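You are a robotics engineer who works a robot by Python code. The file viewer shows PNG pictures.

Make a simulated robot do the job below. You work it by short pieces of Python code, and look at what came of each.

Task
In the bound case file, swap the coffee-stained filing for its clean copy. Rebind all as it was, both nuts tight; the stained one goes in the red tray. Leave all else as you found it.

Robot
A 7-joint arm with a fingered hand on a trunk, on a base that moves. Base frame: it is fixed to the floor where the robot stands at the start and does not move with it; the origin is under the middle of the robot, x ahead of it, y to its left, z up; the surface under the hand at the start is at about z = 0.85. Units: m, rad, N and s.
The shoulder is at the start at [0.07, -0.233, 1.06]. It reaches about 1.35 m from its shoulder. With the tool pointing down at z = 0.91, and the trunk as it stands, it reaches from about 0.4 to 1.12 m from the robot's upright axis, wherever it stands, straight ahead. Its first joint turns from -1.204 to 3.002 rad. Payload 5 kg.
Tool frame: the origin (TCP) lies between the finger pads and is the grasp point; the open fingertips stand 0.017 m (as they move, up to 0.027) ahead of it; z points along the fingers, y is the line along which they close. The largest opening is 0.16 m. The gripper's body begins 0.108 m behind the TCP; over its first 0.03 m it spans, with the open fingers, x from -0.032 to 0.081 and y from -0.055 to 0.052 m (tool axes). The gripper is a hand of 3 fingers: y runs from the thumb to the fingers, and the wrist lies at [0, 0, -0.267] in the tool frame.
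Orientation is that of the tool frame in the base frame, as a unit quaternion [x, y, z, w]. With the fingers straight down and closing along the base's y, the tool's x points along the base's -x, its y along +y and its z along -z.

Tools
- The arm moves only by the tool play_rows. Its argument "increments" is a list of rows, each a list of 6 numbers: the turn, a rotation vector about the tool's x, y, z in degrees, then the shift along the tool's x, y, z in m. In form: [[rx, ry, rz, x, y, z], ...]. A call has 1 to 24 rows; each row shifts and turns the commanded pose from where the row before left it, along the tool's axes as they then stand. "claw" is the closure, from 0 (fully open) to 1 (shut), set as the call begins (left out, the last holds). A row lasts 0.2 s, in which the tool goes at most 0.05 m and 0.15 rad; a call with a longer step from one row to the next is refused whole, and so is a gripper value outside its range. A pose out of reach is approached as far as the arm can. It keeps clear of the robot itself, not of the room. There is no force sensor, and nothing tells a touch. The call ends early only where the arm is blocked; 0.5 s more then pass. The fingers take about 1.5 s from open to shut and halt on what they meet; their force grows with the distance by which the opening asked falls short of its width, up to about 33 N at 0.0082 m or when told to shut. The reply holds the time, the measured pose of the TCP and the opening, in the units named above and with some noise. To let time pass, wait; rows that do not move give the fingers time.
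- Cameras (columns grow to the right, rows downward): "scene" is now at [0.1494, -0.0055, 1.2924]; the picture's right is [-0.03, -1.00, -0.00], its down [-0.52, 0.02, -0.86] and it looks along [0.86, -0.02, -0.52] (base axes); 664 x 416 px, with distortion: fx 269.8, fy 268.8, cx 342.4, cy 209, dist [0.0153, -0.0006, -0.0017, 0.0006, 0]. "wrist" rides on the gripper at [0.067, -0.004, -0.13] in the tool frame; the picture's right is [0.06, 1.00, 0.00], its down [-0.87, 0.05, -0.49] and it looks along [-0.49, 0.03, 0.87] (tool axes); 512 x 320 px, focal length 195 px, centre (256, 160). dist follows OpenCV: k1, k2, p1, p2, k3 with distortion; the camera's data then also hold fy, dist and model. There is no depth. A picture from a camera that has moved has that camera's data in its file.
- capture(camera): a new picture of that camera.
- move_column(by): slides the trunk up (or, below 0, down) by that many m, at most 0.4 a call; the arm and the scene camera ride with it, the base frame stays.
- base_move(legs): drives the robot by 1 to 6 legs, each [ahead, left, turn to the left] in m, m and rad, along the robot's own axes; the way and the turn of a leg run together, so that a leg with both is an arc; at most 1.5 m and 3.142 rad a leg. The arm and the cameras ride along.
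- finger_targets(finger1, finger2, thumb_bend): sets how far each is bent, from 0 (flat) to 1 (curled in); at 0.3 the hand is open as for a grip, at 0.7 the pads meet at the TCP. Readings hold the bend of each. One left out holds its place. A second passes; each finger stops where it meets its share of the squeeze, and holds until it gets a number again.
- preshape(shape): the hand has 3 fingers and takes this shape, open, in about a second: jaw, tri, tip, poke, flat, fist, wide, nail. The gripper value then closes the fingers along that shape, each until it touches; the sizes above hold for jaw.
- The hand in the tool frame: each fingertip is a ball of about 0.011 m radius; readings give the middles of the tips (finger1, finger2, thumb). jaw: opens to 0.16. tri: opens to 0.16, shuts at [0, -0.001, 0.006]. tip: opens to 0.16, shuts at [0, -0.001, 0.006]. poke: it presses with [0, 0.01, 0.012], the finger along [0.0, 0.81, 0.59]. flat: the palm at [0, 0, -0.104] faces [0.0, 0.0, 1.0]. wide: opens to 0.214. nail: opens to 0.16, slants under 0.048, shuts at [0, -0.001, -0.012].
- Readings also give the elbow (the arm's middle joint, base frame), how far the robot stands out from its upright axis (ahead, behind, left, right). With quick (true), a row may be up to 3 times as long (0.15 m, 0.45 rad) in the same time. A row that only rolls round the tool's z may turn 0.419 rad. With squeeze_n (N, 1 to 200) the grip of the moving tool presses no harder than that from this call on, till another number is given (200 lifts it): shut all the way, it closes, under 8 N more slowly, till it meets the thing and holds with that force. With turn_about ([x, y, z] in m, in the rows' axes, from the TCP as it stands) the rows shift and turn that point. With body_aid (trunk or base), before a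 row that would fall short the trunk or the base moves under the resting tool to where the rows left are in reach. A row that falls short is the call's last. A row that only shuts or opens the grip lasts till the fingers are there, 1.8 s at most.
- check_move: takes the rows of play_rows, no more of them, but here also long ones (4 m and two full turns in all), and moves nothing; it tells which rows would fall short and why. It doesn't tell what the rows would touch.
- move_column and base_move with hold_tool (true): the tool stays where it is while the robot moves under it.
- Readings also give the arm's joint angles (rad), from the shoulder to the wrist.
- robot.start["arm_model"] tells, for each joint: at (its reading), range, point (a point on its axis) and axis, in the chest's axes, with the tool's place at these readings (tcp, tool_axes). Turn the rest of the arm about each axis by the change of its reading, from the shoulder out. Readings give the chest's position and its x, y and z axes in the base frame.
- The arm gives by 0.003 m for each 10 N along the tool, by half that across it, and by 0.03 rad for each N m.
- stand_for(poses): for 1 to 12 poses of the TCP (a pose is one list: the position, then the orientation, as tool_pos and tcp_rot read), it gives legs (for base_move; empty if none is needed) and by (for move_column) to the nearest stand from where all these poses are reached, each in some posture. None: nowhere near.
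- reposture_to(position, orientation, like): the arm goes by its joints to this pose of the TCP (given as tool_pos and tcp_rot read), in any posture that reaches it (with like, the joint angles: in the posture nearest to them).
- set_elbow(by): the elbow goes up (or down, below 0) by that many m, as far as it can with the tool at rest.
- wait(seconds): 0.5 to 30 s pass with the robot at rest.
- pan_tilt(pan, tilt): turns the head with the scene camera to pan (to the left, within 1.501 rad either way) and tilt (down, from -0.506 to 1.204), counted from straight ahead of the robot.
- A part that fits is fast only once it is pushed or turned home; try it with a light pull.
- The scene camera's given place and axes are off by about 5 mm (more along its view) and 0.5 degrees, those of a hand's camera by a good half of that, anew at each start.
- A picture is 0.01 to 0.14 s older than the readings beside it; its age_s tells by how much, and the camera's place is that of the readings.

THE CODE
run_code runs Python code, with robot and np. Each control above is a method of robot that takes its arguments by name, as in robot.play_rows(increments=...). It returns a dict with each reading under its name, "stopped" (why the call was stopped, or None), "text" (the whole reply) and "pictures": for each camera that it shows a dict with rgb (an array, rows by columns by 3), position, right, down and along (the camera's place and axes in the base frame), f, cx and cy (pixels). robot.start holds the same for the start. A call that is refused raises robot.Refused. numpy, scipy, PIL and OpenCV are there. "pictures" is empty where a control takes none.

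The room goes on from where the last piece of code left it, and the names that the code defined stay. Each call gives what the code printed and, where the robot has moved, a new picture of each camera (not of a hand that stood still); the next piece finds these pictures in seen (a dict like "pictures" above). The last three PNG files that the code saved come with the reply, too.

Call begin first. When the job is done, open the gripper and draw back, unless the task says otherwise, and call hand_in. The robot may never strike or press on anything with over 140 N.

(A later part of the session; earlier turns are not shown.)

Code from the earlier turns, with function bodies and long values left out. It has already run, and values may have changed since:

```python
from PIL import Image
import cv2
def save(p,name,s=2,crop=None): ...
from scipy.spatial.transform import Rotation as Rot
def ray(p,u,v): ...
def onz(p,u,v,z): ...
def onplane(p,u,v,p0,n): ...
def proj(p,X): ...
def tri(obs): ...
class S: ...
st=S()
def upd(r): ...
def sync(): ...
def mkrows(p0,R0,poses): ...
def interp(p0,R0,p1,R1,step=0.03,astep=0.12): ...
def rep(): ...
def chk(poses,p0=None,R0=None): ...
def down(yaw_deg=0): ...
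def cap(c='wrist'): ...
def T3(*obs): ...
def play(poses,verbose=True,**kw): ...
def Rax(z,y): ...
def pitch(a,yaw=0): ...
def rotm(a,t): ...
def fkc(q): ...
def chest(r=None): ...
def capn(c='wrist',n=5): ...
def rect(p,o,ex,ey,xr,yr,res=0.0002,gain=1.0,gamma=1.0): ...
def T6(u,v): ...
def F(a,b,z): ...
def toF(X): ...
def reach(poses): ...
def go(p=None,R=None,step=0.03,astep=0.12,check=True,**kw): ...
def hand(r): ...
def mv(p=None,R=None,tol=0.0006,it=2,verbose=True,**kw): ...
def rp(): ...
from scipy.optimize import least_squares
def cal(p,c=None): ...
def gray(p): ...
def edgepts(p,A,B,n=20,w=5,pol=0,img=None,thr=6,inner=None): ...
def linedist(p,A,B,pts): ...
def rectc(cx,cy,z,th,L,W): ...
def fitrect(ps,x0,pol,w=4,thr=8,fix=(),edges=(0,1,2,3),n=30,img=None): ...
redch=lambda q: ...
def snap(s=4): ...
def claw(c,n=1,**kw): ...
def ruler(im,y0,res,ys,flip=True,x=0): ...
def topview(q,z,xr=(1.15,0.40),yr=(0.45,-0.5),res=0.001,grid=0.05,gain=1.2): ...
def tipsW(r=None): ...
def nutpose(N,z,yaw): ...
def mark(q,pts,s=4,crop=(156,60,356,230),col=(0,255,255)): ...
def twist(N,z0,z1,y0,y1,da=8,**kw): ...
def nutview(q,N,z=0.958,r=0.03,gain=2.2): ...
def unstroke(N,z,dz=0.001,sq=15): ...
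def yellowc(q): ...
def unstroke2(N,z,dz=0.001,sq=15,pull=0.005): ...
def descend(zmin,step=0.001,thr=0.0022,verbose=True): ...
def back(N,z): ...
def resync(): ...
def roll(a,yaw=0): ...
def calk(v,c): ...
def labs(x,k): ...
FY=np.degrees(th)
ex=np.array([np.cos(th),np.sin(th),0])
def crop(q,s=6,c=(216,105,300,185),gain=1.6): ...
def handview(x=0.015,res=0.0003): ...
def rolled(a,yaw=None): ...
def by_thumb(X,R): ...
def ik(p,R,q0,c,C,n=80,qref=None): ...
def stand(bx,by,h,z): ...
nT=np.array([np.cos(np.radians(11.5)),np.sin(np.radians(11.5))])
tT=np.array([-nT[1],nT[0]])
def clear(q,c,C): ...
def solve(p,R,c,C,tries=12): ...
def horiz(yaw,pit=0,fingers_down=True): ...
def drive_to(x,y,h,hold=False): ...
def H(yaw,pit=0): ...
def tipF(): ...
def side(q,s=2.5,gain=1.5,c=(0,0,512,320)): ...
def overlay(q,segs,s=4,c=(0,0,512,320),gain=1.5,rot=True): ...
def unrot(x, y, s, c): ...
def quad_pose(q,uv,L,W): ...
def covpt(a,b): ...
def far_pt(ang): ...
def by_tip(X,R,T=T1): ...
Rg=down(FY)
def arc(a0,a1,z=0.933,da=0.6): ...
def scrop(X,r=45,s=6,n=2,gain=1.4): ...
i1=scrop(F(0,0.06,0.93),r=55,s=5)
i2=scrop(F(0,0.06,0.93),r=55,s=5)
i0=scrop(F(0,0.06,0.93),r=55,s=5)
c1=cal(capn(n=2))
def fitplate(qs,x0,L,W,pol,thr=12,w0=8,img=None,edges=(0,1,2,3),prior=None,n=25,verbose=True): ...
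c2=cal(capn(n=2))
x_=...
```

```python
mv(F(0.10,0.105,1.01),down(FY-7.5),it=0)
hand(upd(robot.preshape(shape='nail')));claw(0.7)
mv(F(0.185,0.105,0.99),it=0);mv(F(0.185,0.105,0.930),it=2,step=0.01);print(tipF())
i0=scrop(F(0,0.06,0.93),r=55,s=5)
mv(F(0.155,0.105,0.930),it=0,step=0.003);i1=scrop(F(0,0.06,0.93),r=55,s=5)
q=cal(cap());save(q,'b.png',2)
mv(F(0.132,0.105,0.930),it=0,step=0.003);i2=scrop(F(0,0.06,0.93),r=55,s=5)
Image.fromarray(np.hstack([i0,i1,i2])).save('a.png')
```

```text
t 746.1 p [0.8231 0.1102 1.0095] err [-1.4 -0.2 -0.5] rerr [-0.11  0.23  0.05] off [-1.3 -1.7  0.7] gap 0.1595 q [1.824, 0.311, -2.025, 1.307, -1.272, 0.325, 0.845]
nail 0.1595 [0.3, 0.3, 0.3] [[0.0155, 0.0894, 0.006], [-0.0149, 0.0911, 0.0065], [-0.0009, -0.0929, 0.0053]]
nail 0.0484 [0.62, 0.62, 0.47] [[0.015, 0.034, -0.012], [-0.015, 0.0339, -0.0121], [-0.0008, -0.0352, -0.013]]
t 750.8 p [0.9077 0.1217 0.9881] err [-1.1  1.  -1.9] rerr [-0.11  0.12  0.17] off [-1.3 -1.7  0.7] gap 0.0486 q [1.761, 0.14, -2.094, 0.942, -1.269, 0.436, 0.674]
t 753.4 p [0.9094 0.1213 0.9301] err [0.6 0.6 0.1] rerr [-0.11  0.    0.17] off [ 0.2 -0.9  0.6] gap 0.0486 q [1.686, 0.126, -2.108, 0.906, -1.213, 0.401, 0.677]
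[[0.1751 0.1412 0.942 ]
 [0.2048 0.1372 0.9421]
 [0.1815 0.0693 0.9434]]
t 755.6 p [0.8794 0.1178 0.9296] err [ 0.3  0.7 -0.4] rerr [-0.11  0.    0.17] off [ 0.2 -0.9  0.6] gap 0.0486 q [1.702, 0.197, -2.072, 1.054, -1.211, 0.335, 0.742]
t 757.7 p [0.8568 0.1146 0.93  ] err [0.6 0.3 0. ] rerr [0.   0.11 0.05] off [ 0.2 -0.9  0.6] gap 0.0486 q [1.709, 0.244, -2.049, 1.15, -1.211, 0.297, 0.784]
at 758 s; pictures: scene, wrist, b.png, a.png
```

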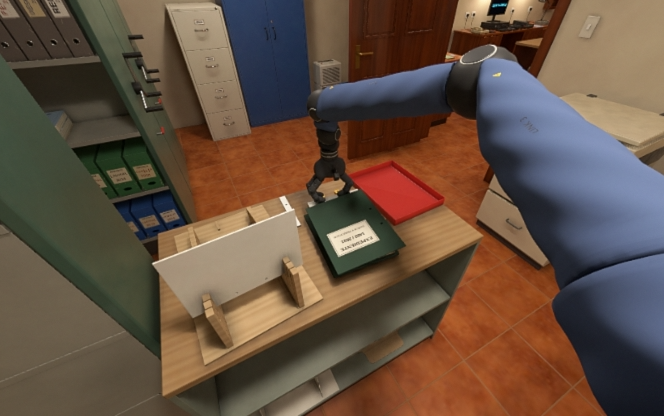

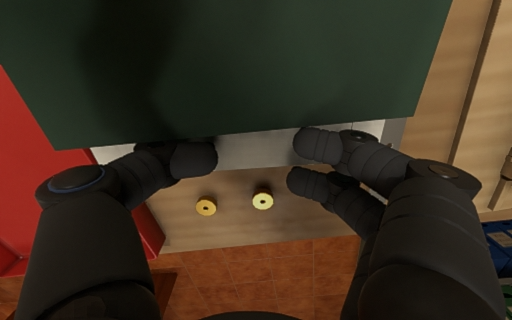

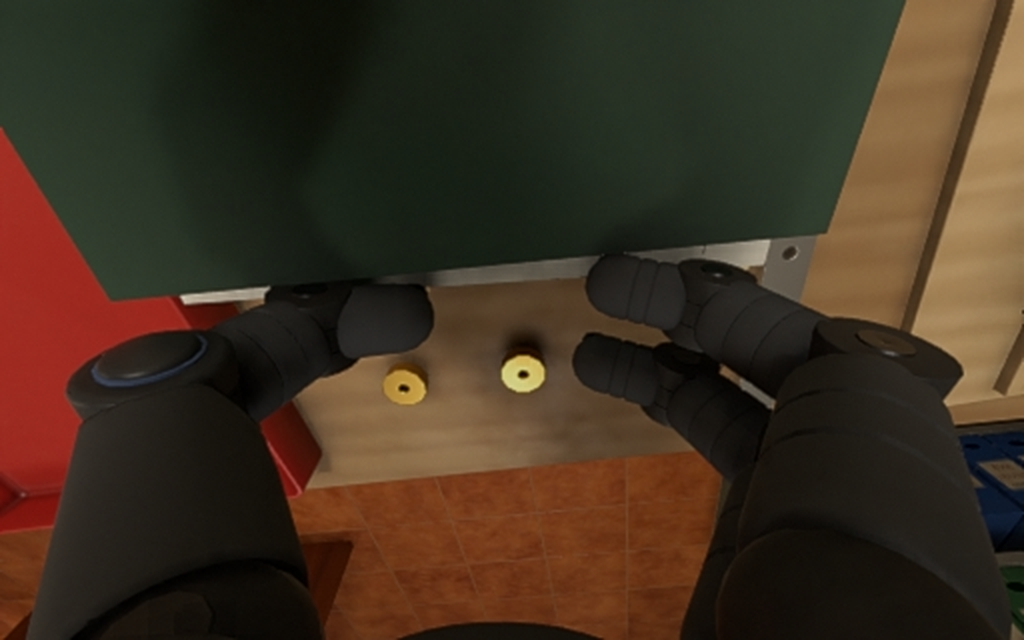

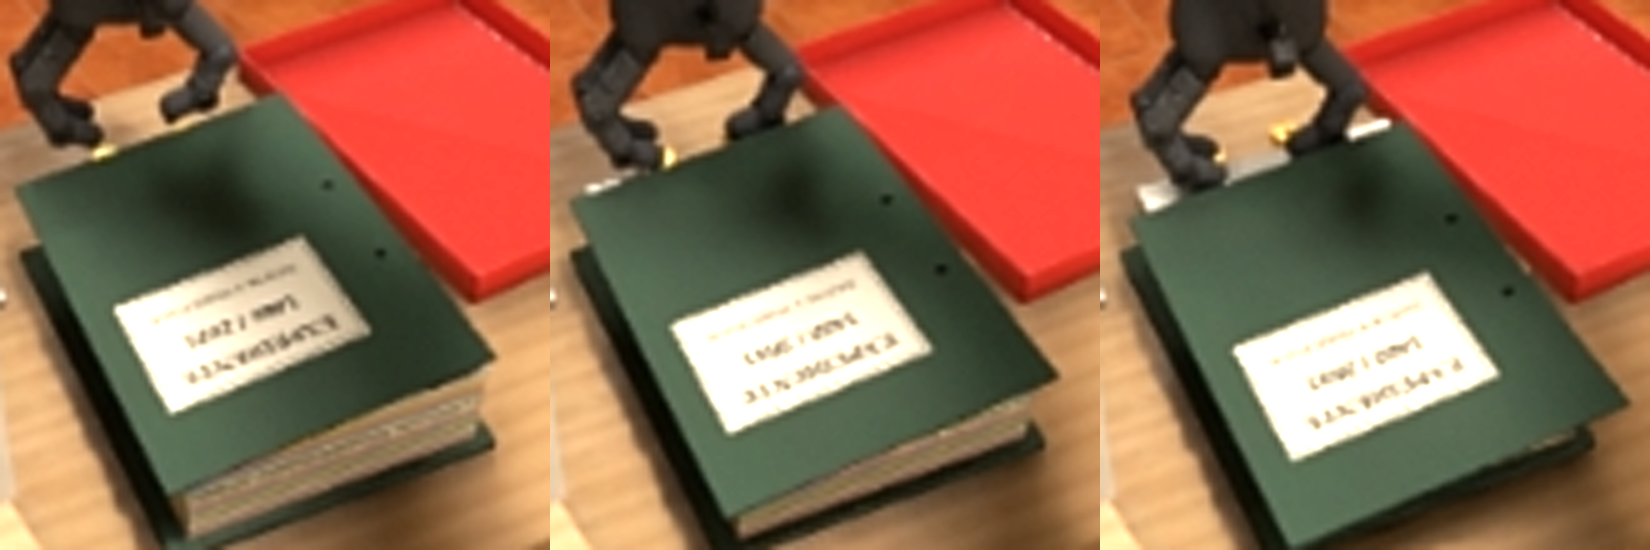

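```python
mv(F(0.140,0.105,0.932),it=0,step=0.004);mv(F(0.140,0.105,1.0),it=0)
mv(F(-0.08,0.08,1.04),down(FY),it=0);hand(upd(robot.preshape(shape='jaw')));upd(robot.wait(seconds=0.5))
c2=cal(capn(n=2))
x_=fitplate([c2],np.r_[F(-0.09,0.12,0.942),(Rot.from_euler('ZYX',[7,0,-6.3],degrees=True)).as_rotvec()],0.1004,0.1406,1,w0=12);Rc=Rot.from_rotvec(x_[3:])
for n,(a_,b_) in dict(nearmid=(-0.155,0.0935),nearspine=(-0.155,-0.019),nearfore=(-0.155,0.206),farmid=(0.155,0.093)).items(): print(n,covpt(a_,b_))
mv([0.54,0.03,1.10],down(97),it=0)
r=upd(robot.base_move(legs=[[0,0,-0.35]],hold_tool=True));print(r['stopped'],r['robot x, y, heading'],r['joint angles']);resync()
upd(robot.pan_tilt(pan=0.2,tilt=0.7))
claw(0.65)
mv([0.51,0.03,1.08],H(7,45),it=0);mv([0.49,0.06,1.03],H(7,0),it=0)
```

```text
t 758.8 p [0.8652 0.1145 0.9314] err [ 1.  -0.8 -0.6] rerr [0.   0.11 0.17] off [ 0.2 -0.9  0.6] gap 0.0489 q [1.707, 0.23, -2.053, 1.117, -1.216, 0.309, 0.768]
t 759.7 p [0.8648 0.115  1.0013] err [ 0.6 -0.3  1.3] rerr [ 0.11 -0.    0.05] off [ 0.2 -0.9  0.6] gap 0.0489 q [1.784, 0.241, -2.039, 1.145, -1.269, 0.353, 0.768]
t 762.4 p [0.6469 0.0634 1.0419] err [-2.  -0.3  1.9] rerr [ 0.46  0.03 -0.45] off [ 0.2 -0.9  0.6] gap 0.0489 q [1.958, 0.581, -2.051, 1.852, -1.23, 0.236, 0.967]
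jaw 0.159 [0.3, 0.3, 0.32] [[0.0156, 0.0902, 0.0072], [-0.015, 0.0902, 0.006], [-0.0003, -0.0898, 0.0061]]
plate [-0.0929  0.1211  0.9422] yaw,pitch,roll [ 6.49 -0.08 -6.11] med 0.01 [[25, 25, 25, 25]]
nearmid [-0.1989  0.104   0.944 ]
nearspine [-0.1999 -0.0079  0.956 ]
nearfore [-0.1979  0.2159  0.932 ]
farmid [0.1111 0.1008 0.9445]
t 767.6 p [0.5399 0.0313 1.1015] err [-0.1  1.3  1.5] rerr [ 0.16  0.01 -0.35] off [ 0.2 -0.9  0.6] gap 0.1599 q [2.161, 0.71, -2.14, 2.126, -1.204, 0.283, -0.499]
None [-0.0718, 0.3437, -0.5] [2.075, 0.297, -2.023, 1.918, -1.138, 0.353, -0.602]
jaw 0.0522 [0.57, 0.57, 0.57] [[0.0151, 0.0371, 0.0064], [-0.0151, 0.0367, 0.0054], [-0.0001, -0.038, 0.0048]]
t 777.1 p [0.5092 0.0285 1.0778] err [-0.8 -1.5 -2.2] rerr [-0.09  0.   -0.01] off [0. 0. 0.] gap 0.0558 q [1.922, 0.635, -2.035, 2.402, -0.763, -0.668, -0.642]
t 779.2 p [0.4906 0.0591 1.0303] err [ 0.6 -0.9  0.3] rerr [-0.11 -0.01 -0.  ] off [0. 0. 0.] gap 0.0556 q [1.04, 0.756, -2.072, 2.342, 1.154, -0.517, -2.653]
at 779 s; pictures: scene, wrist
```

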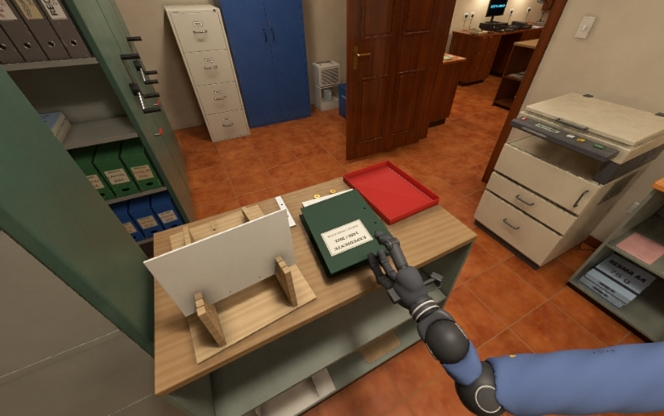

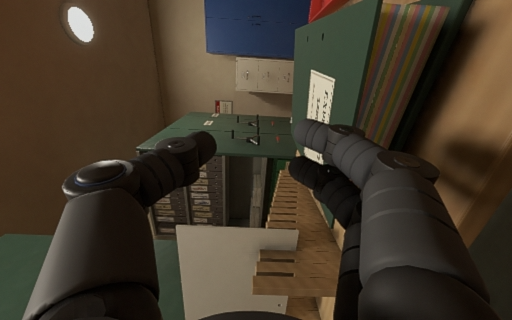

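```python
def HR(yaw,pit=0,rol=0): return Rot.from_euler('ZYX',[yaw,pit,rol],degrees=True)*Rax([1,0,0],[0,0,-1])
claw(0.78)
Rg=HR(6.5,0,-6.2)
mv(F(-0.235,0.104,0.99),Rg,it=0,step=0.012);mv(F(-0.235,0.104,0.9415),Rg,it=1,step=0.008)
mv(F(-0.174,0.104,0.9415),Rg,it=1,step=0.006);print(tipF())
a=cal(cap())
claw(1.0,n=4,squeeze_n=200);hand(upd(robot.wait(seconds=1)));rp()
b=cal(cap())
Image.fromarray(np.vstack([side(q,s=4,c=(190,0,330,320),gain=2.0) for q in(a,b)])).save('a.png')
```

```text
jaw 0.0355 [0.61, 0.61, 0.61] [[0.0158, 0.0274, 0.0051], [-0.0152, 0.028, 0.0056], [0.0003, -0.0302, 0.0048]]
t 781.6 p [0.4927 0.0675 0.9899] err [ 0.6 -1.1 -0.1] rerr [-0.12  0.02  0.27] off [0. 0. 0.] gap 0.0352 q [0.984, 0.719, -2.082, 2.271, 1.183, -0.469, -2.765]
t 783.8 p [0.493  0.0685 0.9427] err [ 0.9 -0.1  1.2] rerr [ 0.06  0.06 -0.13] off [0.2 1.4 1.7] gap 0.0352 q [0.937, 0.7, -2.086, 2.201, 1.196, -0.424, -2.744]
t 786.6 p [0.552  0.0766 0.9423] err [-0.6  0.5  0.8] rerr [-0.11 -0.01 -0.19] off [0.1 2.  2. ] gap 0.0352 q [0.984, 0.63, -2.054, 2.108, 1.141, -0.489, -2.656]
[[-0.1697  0.0858  0.9168]
 [-0.1688  0.1166  0.9128]
 [-0.1697  0.1076  0.9723]]
jaw 0.0007 [0.7, 0.7, 0.7] [[0.0149, 0.0121, 0.0061], [-0.0151, 0.011, 0.0059], [-0.0007, -0.0085, 0.0034]]
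jaw 0.0007 [0.7, 0.7, 0.7] [[0.0149, 0.0121, 0.0061], [-0.0151, 0.011, 0.0059], [-0.0007, -0.0085, 0.0034]]
t 789.8 p [0.552  0.0765 0.9425] err [-0.6  0.4  1. ] rerr [ 0.1   0.23 -0.2 ] off [0.1 2.  2. ] gap 0.0007 q [0.986, 0.63, -2.053, 2.11, 1.141, -0.492, -2.656]
at 790 s; pictures: scene, wrist, a.png
```

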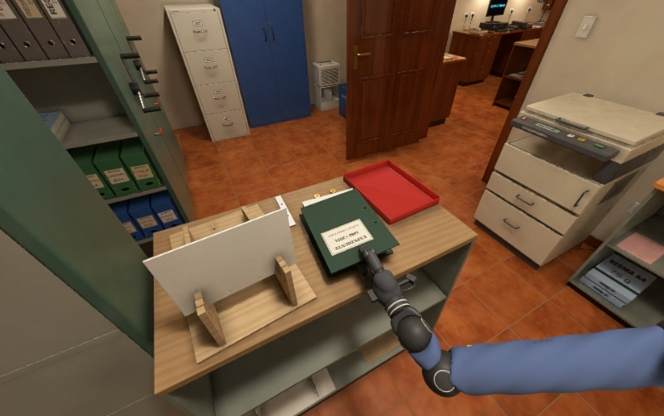

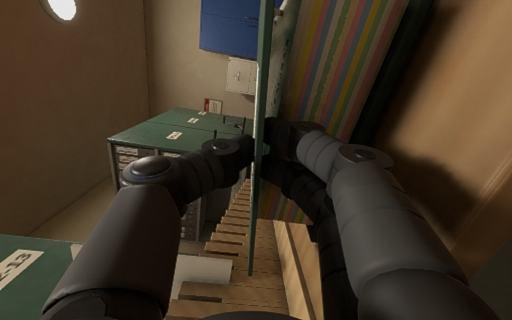

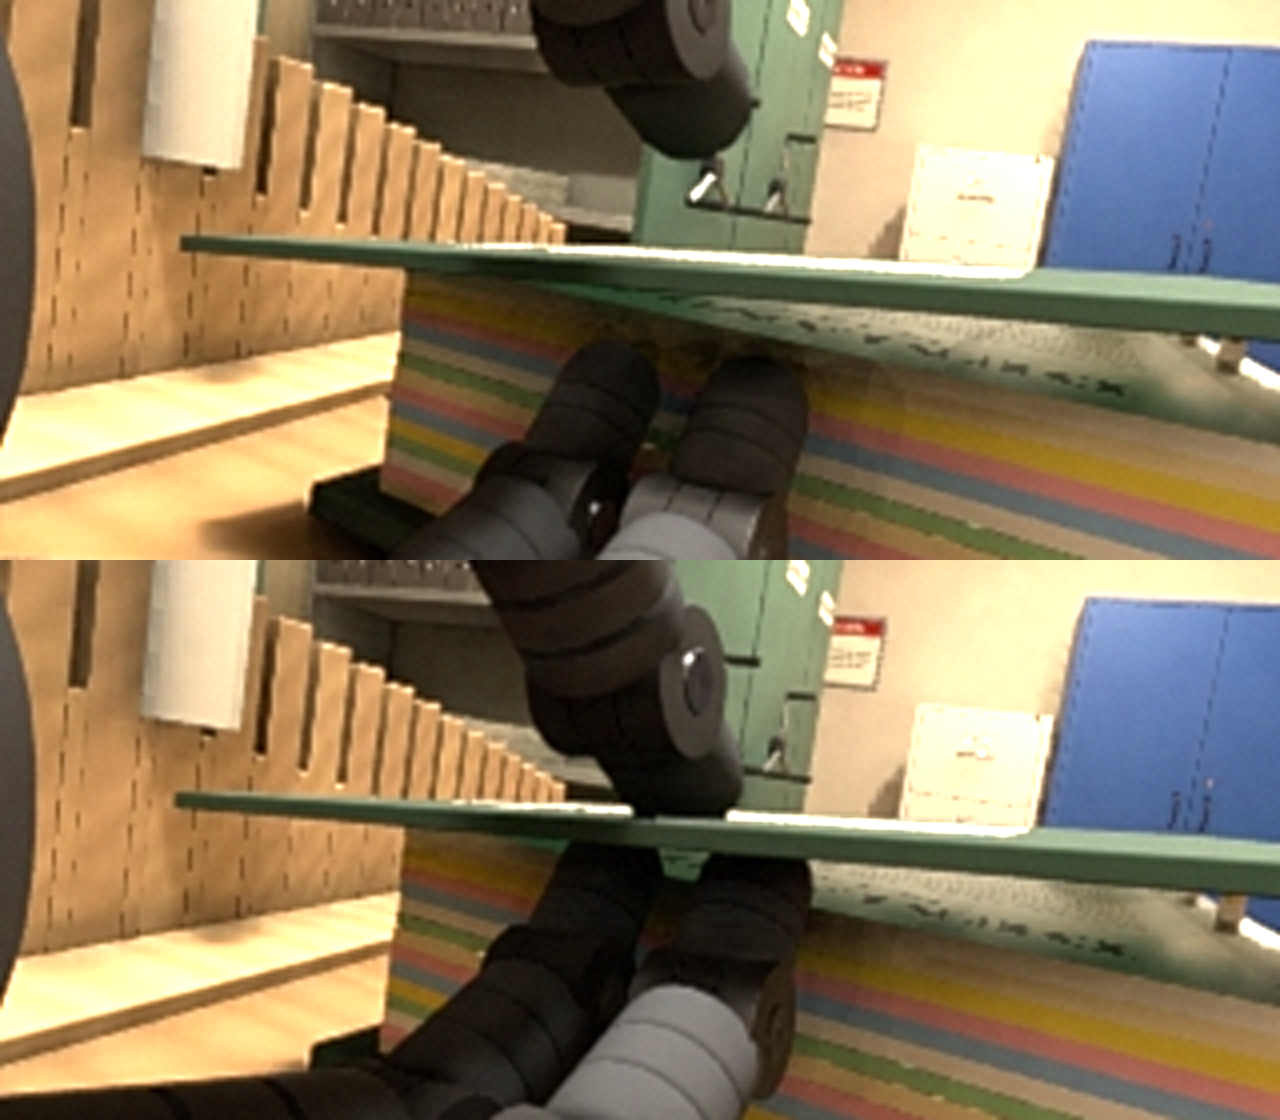

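```python
qs=[]
mv(F(-0.174,0.104,0.97),HR(6.5,0,-3),it=0,step=0.004);hand(st.r);qs.append(cal(cap()))
mv(F(-0.174,0.104,1.0),HR(6.5,0,0),it=0,step=0.004);hand(st.r);qs.append(cal(cap()))
Image.fromarray(np.vstack([side(q,s=4,c=(210,0,370,320),gain=2.0) for q in qs])).save('a.png')
Image.fromarray(scrop(F(-0.05,0.08,0.95),r=70,s=6)).save('b.png')
```

```text
t 792.0 p [0.5516 0.0782 0.9699] err [-1.   2.1 -0.1] rerr [0.06 0.23 0.09] off [0.1 2.  2. ] gap 0.0005 q [1.014, 0.646, -2.04, 2.159, 1.122, -0.524, -2.609]
jaw 0.0005 [0.7, 0.7, 0.7] [[0.0152, 0.0108, 0.0059], [-0.0151, 0.011, 0.0059], [-0.0007, -0.0085, 0.0034]]
t 794.0 p [0.5511 0.0775 1.0002] err [-1.5  1.4  0.2] rerr [-0.28 -0.19  0.21] off [0.1 2.  2. ] gap 0.0001 q [1.042, 0.654, -2.028, 2.206, 1.117, -0.557, -2.578]
jaw 0.0001 [0.7, 0.7, 0.7] [[0.0152, 0.0108, 0.0059], [-0.0151, 0.011, 0.0059], [-0.0006, -0.0094, 0.0042]]
at 794 s; pictures: scene, wrist, a.png, b.png
```

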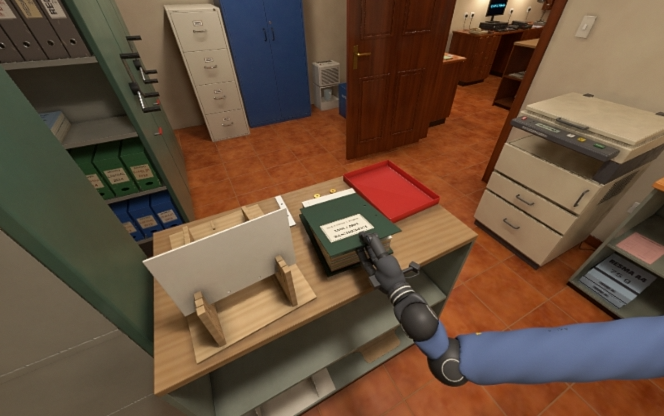

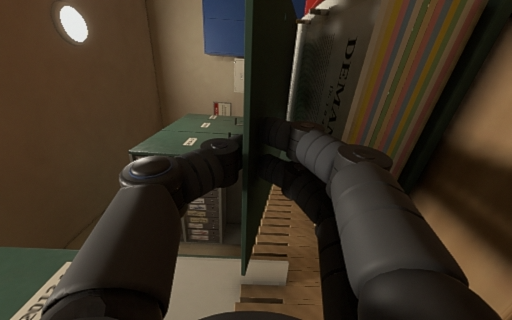

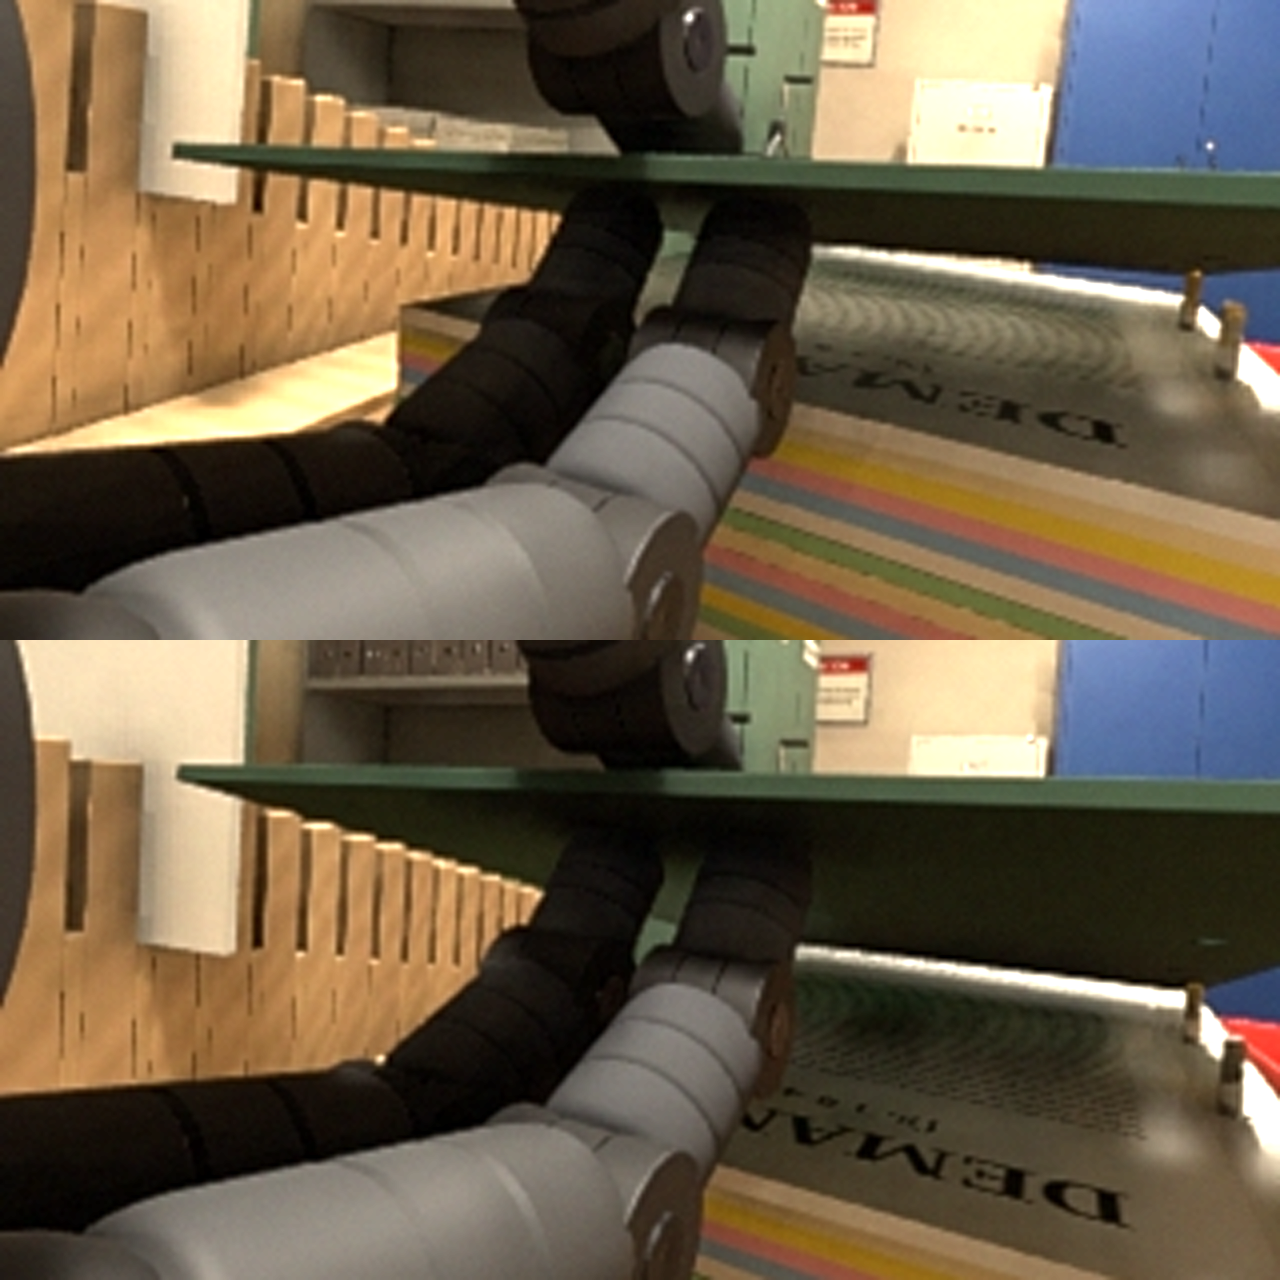

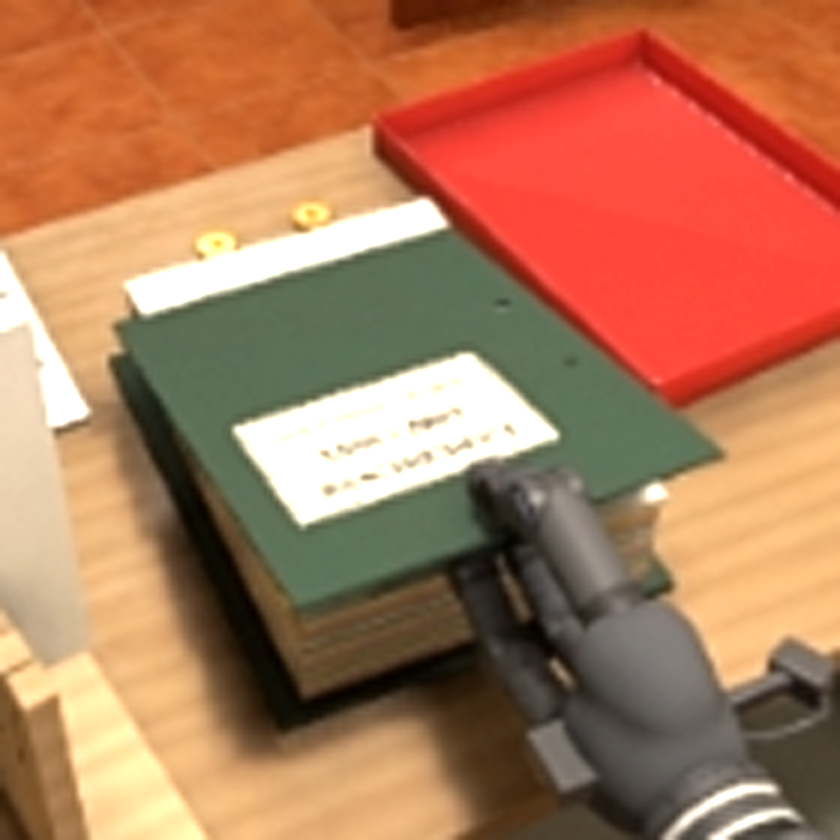

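```python
qs=[]
mv(F(-0.174,0.104,1.025),HR(6.5,-8,0),it=0,step=0.004,astep=0.02);hand(st.r);qs.append(cal(cap()))
hand(upd(robot.wait(seconds=4)));qs.append(cal(cap()))
Image.fromarray(np.vstack([side(q,s=4,c=(210,0,370,320),gain=2.0) for q in qs])).save('a.png')
sp=capn('scene',3)
def U(u,v,z): return np.r_[u*nT+v*tT,z]
print(reach([(U(0.40,-0.335,1.02),HR(11.5,-8,0)),(U(0.40,-0.335,0.853),HR(11.5,0,0))])[1])
Image.fromarray(scrop(F(-0.05,0.08,0.98),r=70,s=6)).save('b.png')
```

```text
t 795.8 p [0.5525 0.0768 1.0252] err [-0.1  0.7  0.2] rerr [-0.1  -0.27  0.04] off [0.1 2.  2. ] gap 0.0 q [0.998, 0.641, -2.002, 2.178, 1.194, -0.419, -2.623]
jaw 0.0 [0.7, 0.7, 0.7] [[0.0152, 0.0108, 0.0059], [-0.0149, 0.0117, 0.0056], [-0.0006, -0.0094, 0.0042]]
jaw 0.0001 [0.7, 0.7, 0.7] [[0.0146, 0.0111, 0.0043], [-0.0149, 0.0117, 0.0056], [-0.0006, -0.0094, 0.0042]]
every row is in reach
fingertips at the last pose, as now bent (base frame): [[0.467, -0.264, 0.841], [0.461, -0.234, 0.84], [0.464, -0.249, 0.861]]
at 800 s; pictures: scene, wrist, a.png, b.png
```

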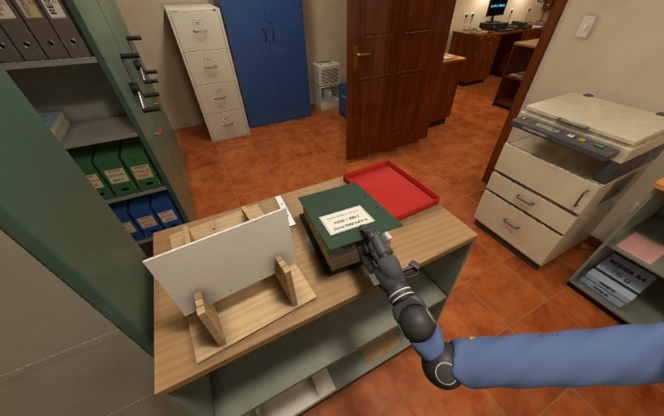

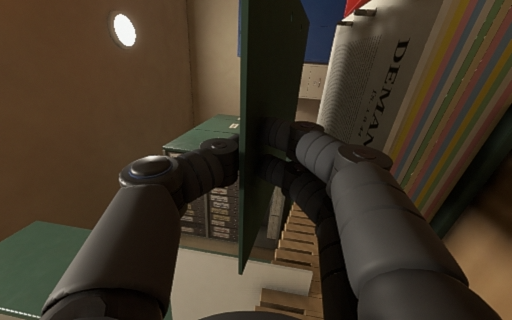

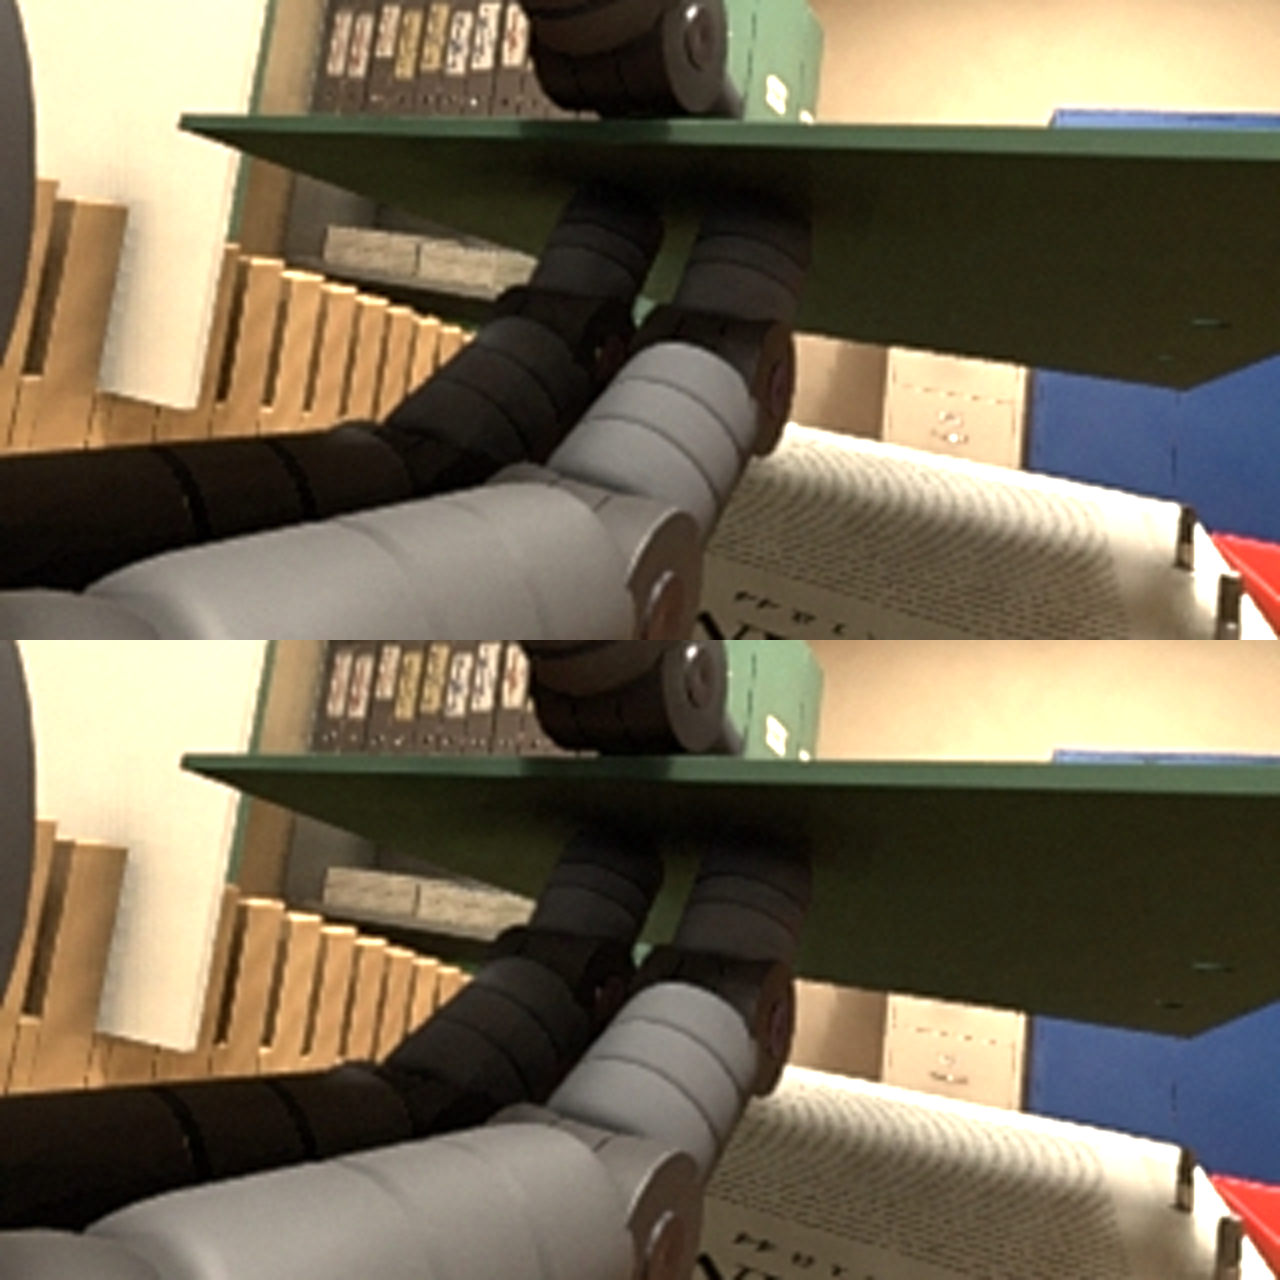

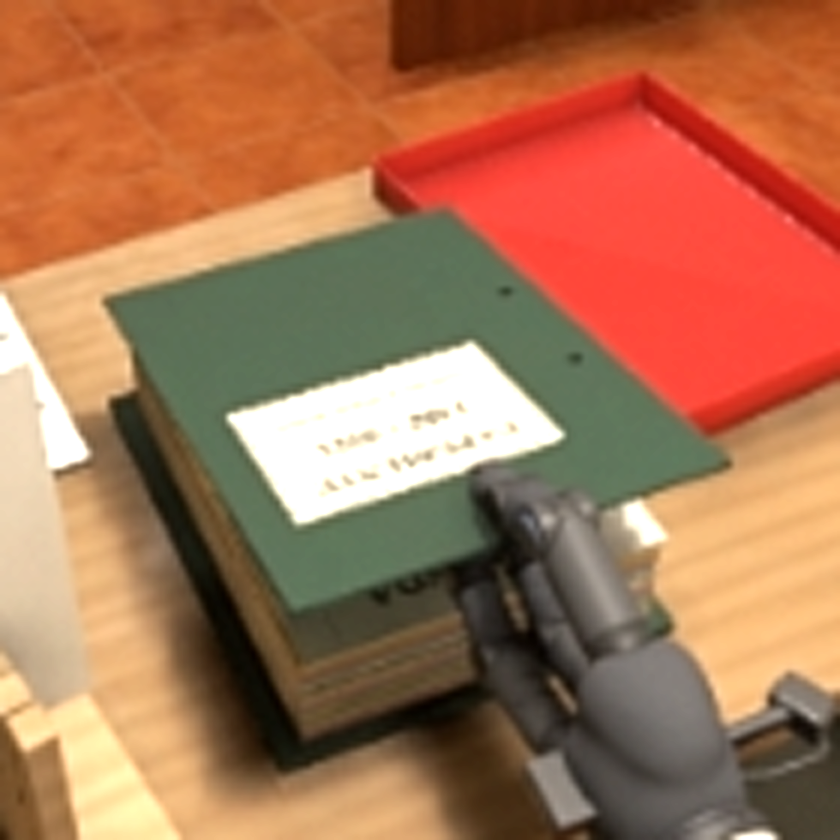

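```python
mv(U(0.44,-0.17,1.03),HR(9,-10,0),it=0,step=0.015)
mv(U(0.386,-0.335,1.01),HR(11.5,-10,0),it=0,step=0.015)
mv(U(0.386,-0.335,0.915),HR(11.5,-8,0),it=0,step=0.012);hand(st.r)
q=cal(cap());Image.fromarray(side(q,s=4,c=(210,0,400,320),gain=1.6)).save('a.png')
Image.fromarray(scrop(U(0.55,-0.33,0.87),r=60,s=7)).save('b.png')
```

```text
t 802.7 p [ 0.4632 -0.0788  1.0312] err [-1.9  0.1  1.2] rerr [ 0.01  0.22 -0.13] off [0.1 2.  2. ] gap 0.0003 q [1.1, 0.998, -2.115, 2.213, 1.075, -0.14, -2.365]
t 805.7 p [ 0.4459 -0.2505  1.0122] err [0.9 0.8 2.2] rerr [-0.08 -0.04  0.02] off [0.1 2.  2. ] gap 0.0003 q [1.194, 1.189, -2.128, 1.981, 0.955, 0.134, -2.016]
t 807.7 p [ 0.4467 -0.2505  0.9148] err [ 1.7  0.8 -0.2] rerr [-0.17 -0.14  0.16] off [0.1 2.  2. ] gap 0.0003 q [1.045, 1.1, -2.091, 1.831, 1.016, 0.182, -2.009]
jaw 0.0003 [0.7, 0.7, 0.7] [[0.0146, 0.0111, 0.0043], [-0.0149, 0.0117, 0.0056], [-0.0009, -0.0085, 0.005]]
at 808 s; pictures: scene, wrist, a.png, b.png
```

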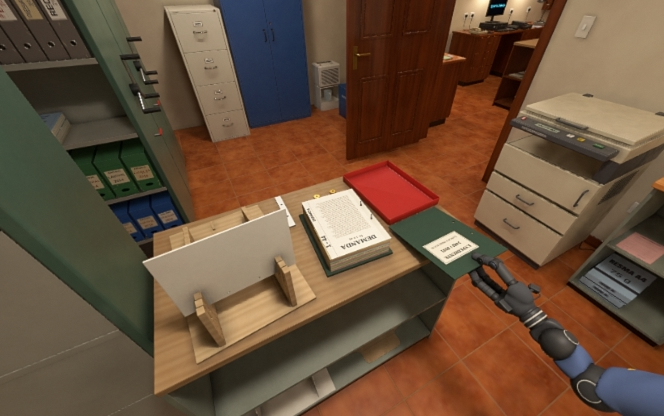

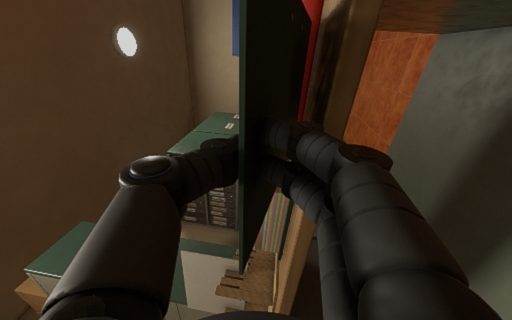

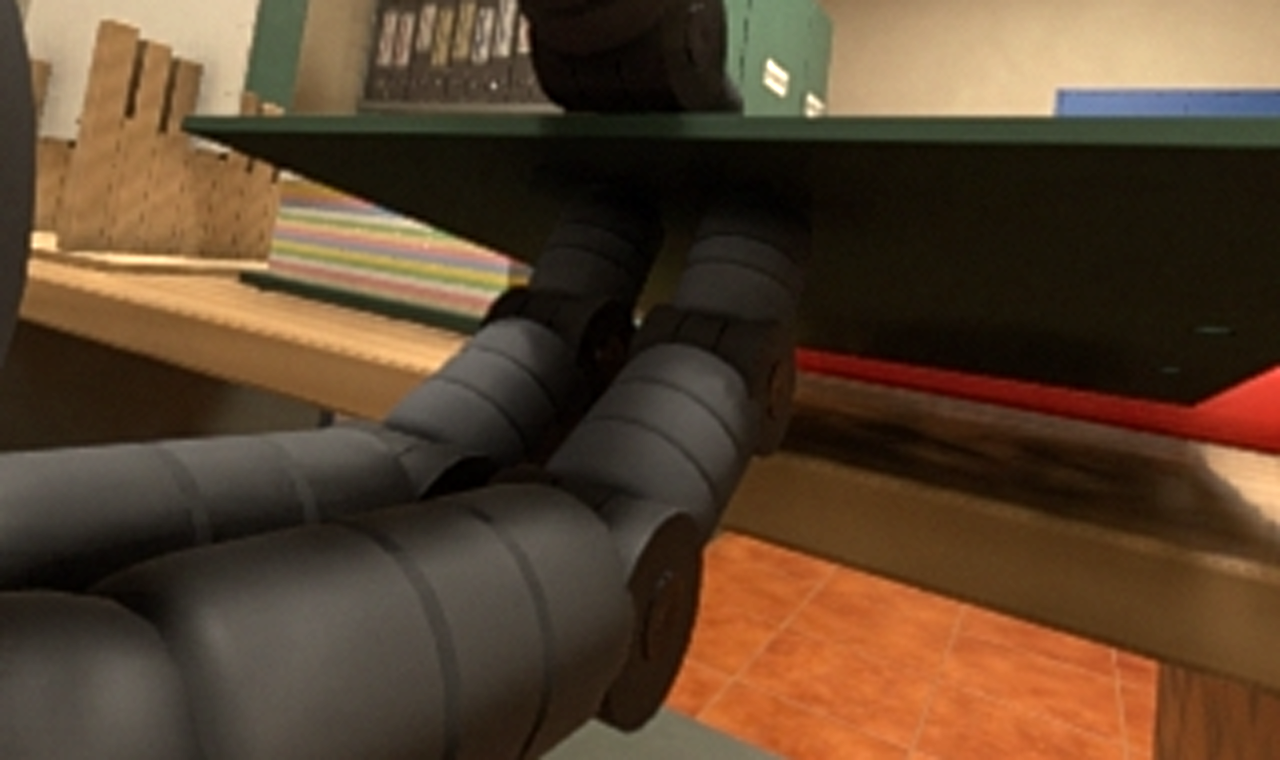

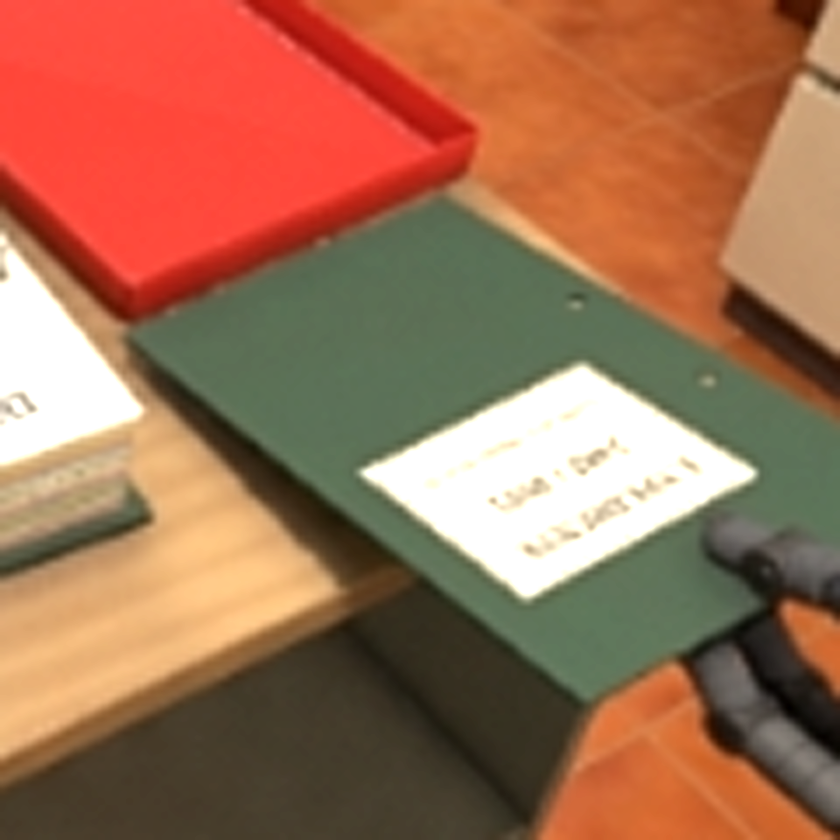

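```python
mv(U(0.386,-0.335,0.88),HR(11.5,-3,0),it=0,step=0.006)
mv(U(0.386,-0.335,0.856),HR(11.5,0,0),it=1,step=0.005);hand(st.r)
q=cal(cap());Image.fromarray(side(q,s=4,c=(210,0,400,320),gain=1.6)).save('a.png')
sp=capn('scene',3)
def uview(q,z,ur=(0.75,0.33),vr=(-0.12,-0.55),res=0.0005,gain=1.3):
    im=rect(q,[0,0,z],np.r_[tT,0],np.r_[nT,0],vr,ur,res=res,gain=gain).copy()
    for u in np.arange(np.ceil(ur[1]/0.05)*0.05,ur[0],0.05):
        r=int(round((ur[0]-u)/res));cv2.line(im,(0,r),(12,r),(0,255,255),1);cv2.putText(im,'%.2f'%u,(14,r+4),cv2.FONT_HERSHEY_SIMPLEX,0.4,(0,255,255),1)
        for v in np.arange(np.ceil(vr[1]/0.05)*0.05,vr[0],0.05): cv2.circle(im,(int(round((vr[0]-v)/res)),r),1,(0,255,255),-1)
    for v in np.arange(np.ceil(vr[1]/0.05)*0.05,vr[0],0.05): cv2.putText(im,'%.2f'%v,(int(round((vr[0]-v)/res))-16,12),cv2.FONT_HERSHEY_SIMPLEX,0.4,(0,255,255),1)
    return im
Image.fromarray(uview(sp,0.855)).save('b.png')
```

```text
t 809.3 p [ 0.4458 -0.2508  0.8814] err [0.8 0.5 1.4] rerr [-0.02 -0.05  0.27] off [0.1 2.  2. ] gap 0.0011 q [1.044, 1.098, -2.098, 1.82, 0.942, 0.15, -2.014]
t 811.5 p [ 0.4434 -0.2521  0.857 ] err [-1.6 -0.8  1. ] rerr [-0.06  0.05  0.04] off [-0.5  0.6  1.2] gap 0.0009 q [1.037, 1.093, -2.1, 1.805, 0.906, 0.133, -2.012]
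jaw 0.0009 [0.7, 0.69, 0.71] [[0.0149, 0.012, 0.006], [-0.0145, 0.0122, 0.0065], [0.0, -0.0084, 0.0039]]
at 812 s; pictures: scene, wrist, a.png, b.png
```

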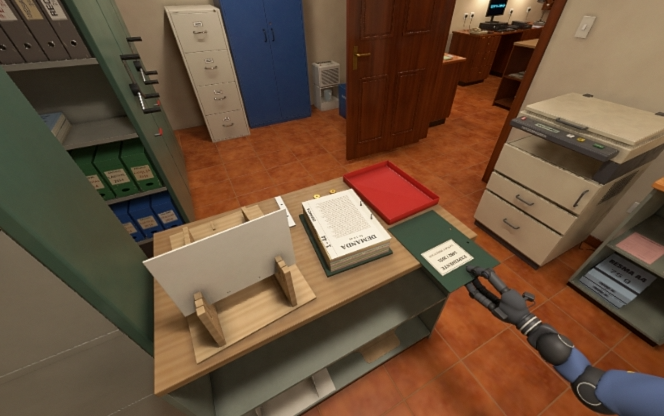

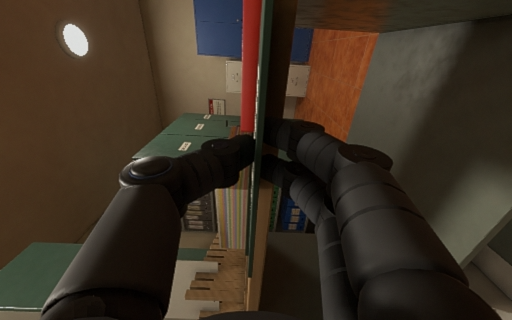

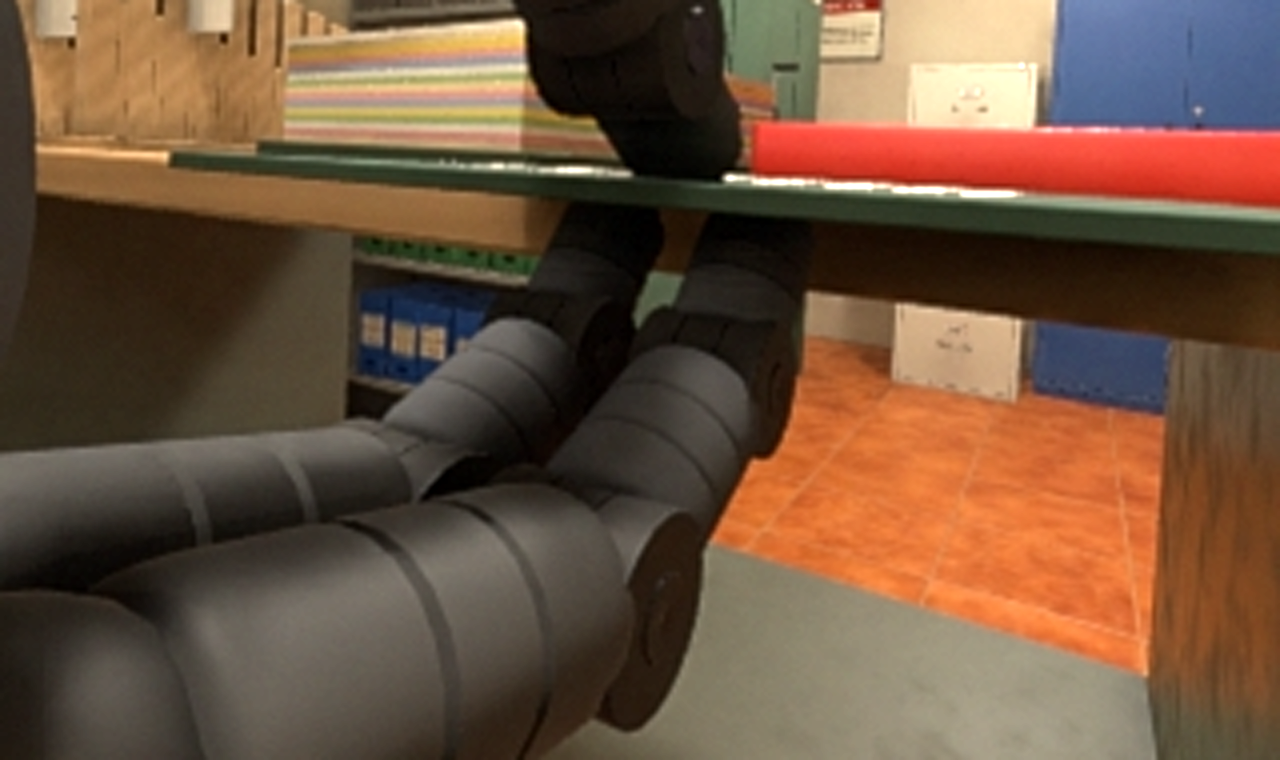

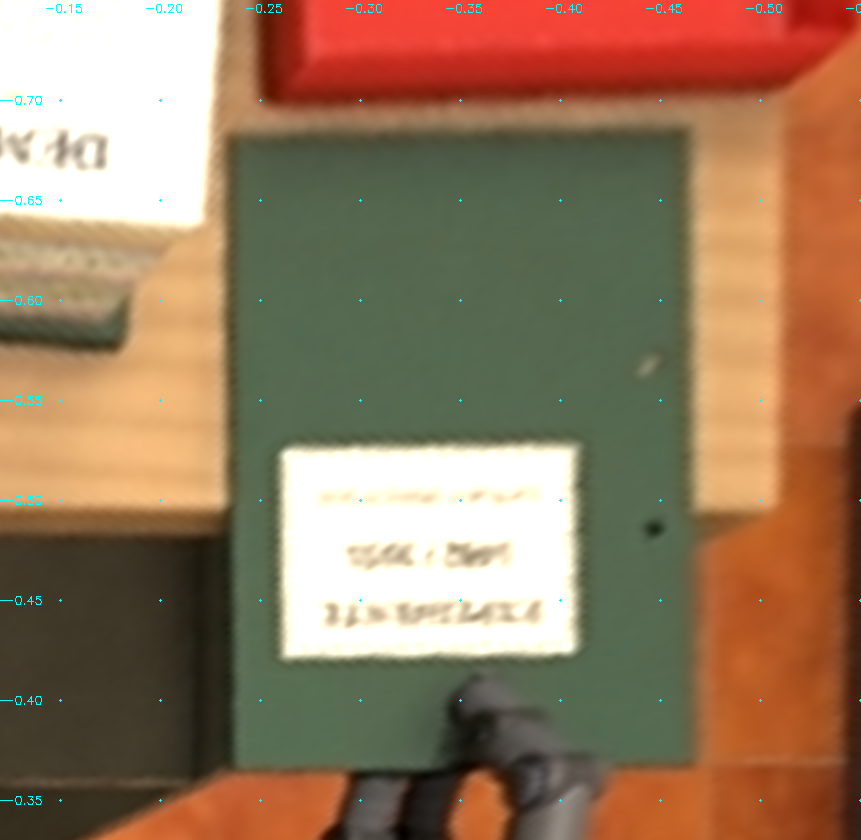

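```python
mv(U(0.396,-0.335,0.8555),HR(11.5,0,0),it=0,step=0.003)
claw(0.85,n=2);i0=scrop(U(0.55,-0.33,0.87),r=60,s=5)
claw(0.72)
mv(U(0.335,-0.335,0.8555),HR(11.5,0,0),it=0,step=0.008)
sp=capn('scene',3);Image.fromarray(uview(sp,0.855)).save('b.png')
mv(U(0.32,-0.335,0.96),HR(11.5,0,0),it=0)
```

```text
t 812.6 p [ 0.4546 -0.2492  0.8551] err [-0.2  0.1 -0.4] rerr [-0.06  0.05  0.04] off [-0.5  0.6  1.2] gap 0.001 q [1.037, 1.079, -2.091, 1.796, 0.899, 0.124, -2.011]
jaw 0.0248 [0.64, 0.64, 0.64] [[0.0154, 0.0237, 0.0067], [-0.0149, 0.0232, 0.0055], [-0.0003, -0.0238, 0.0057]]
jaw 0.0446 [0.59, 0.59, 0.59] [[0.0142, 0.0322, 0.0065], [-0.0155, 0.0325, 0.006], [-0.0001, -0.0338, 0.0051]]
t 816.9 p [ 0.3952 -0.2613  0.8554] err [ 0.1  0.2 -0.1] rerr [-0.07  0.17  0.03] off [-0.5  0.6  1.2] gap 0.0442 q [1.019, 1.159, -2.126, 1.838, 0.934, 0.182, -2.028]
t 818.2 p [ 0.3796 -0.265   0.9611] err [-0.8 -0.5  1.1] rerr [-0.13  0.1  -0.14] off [-0.5  0.6  1.2] gap 0.0444 q [1.143, 1.325, -2.093, 2.035, 0.771, 0.154, -2.049]
at 818 s; pictures: scene, wrist, b.png
```

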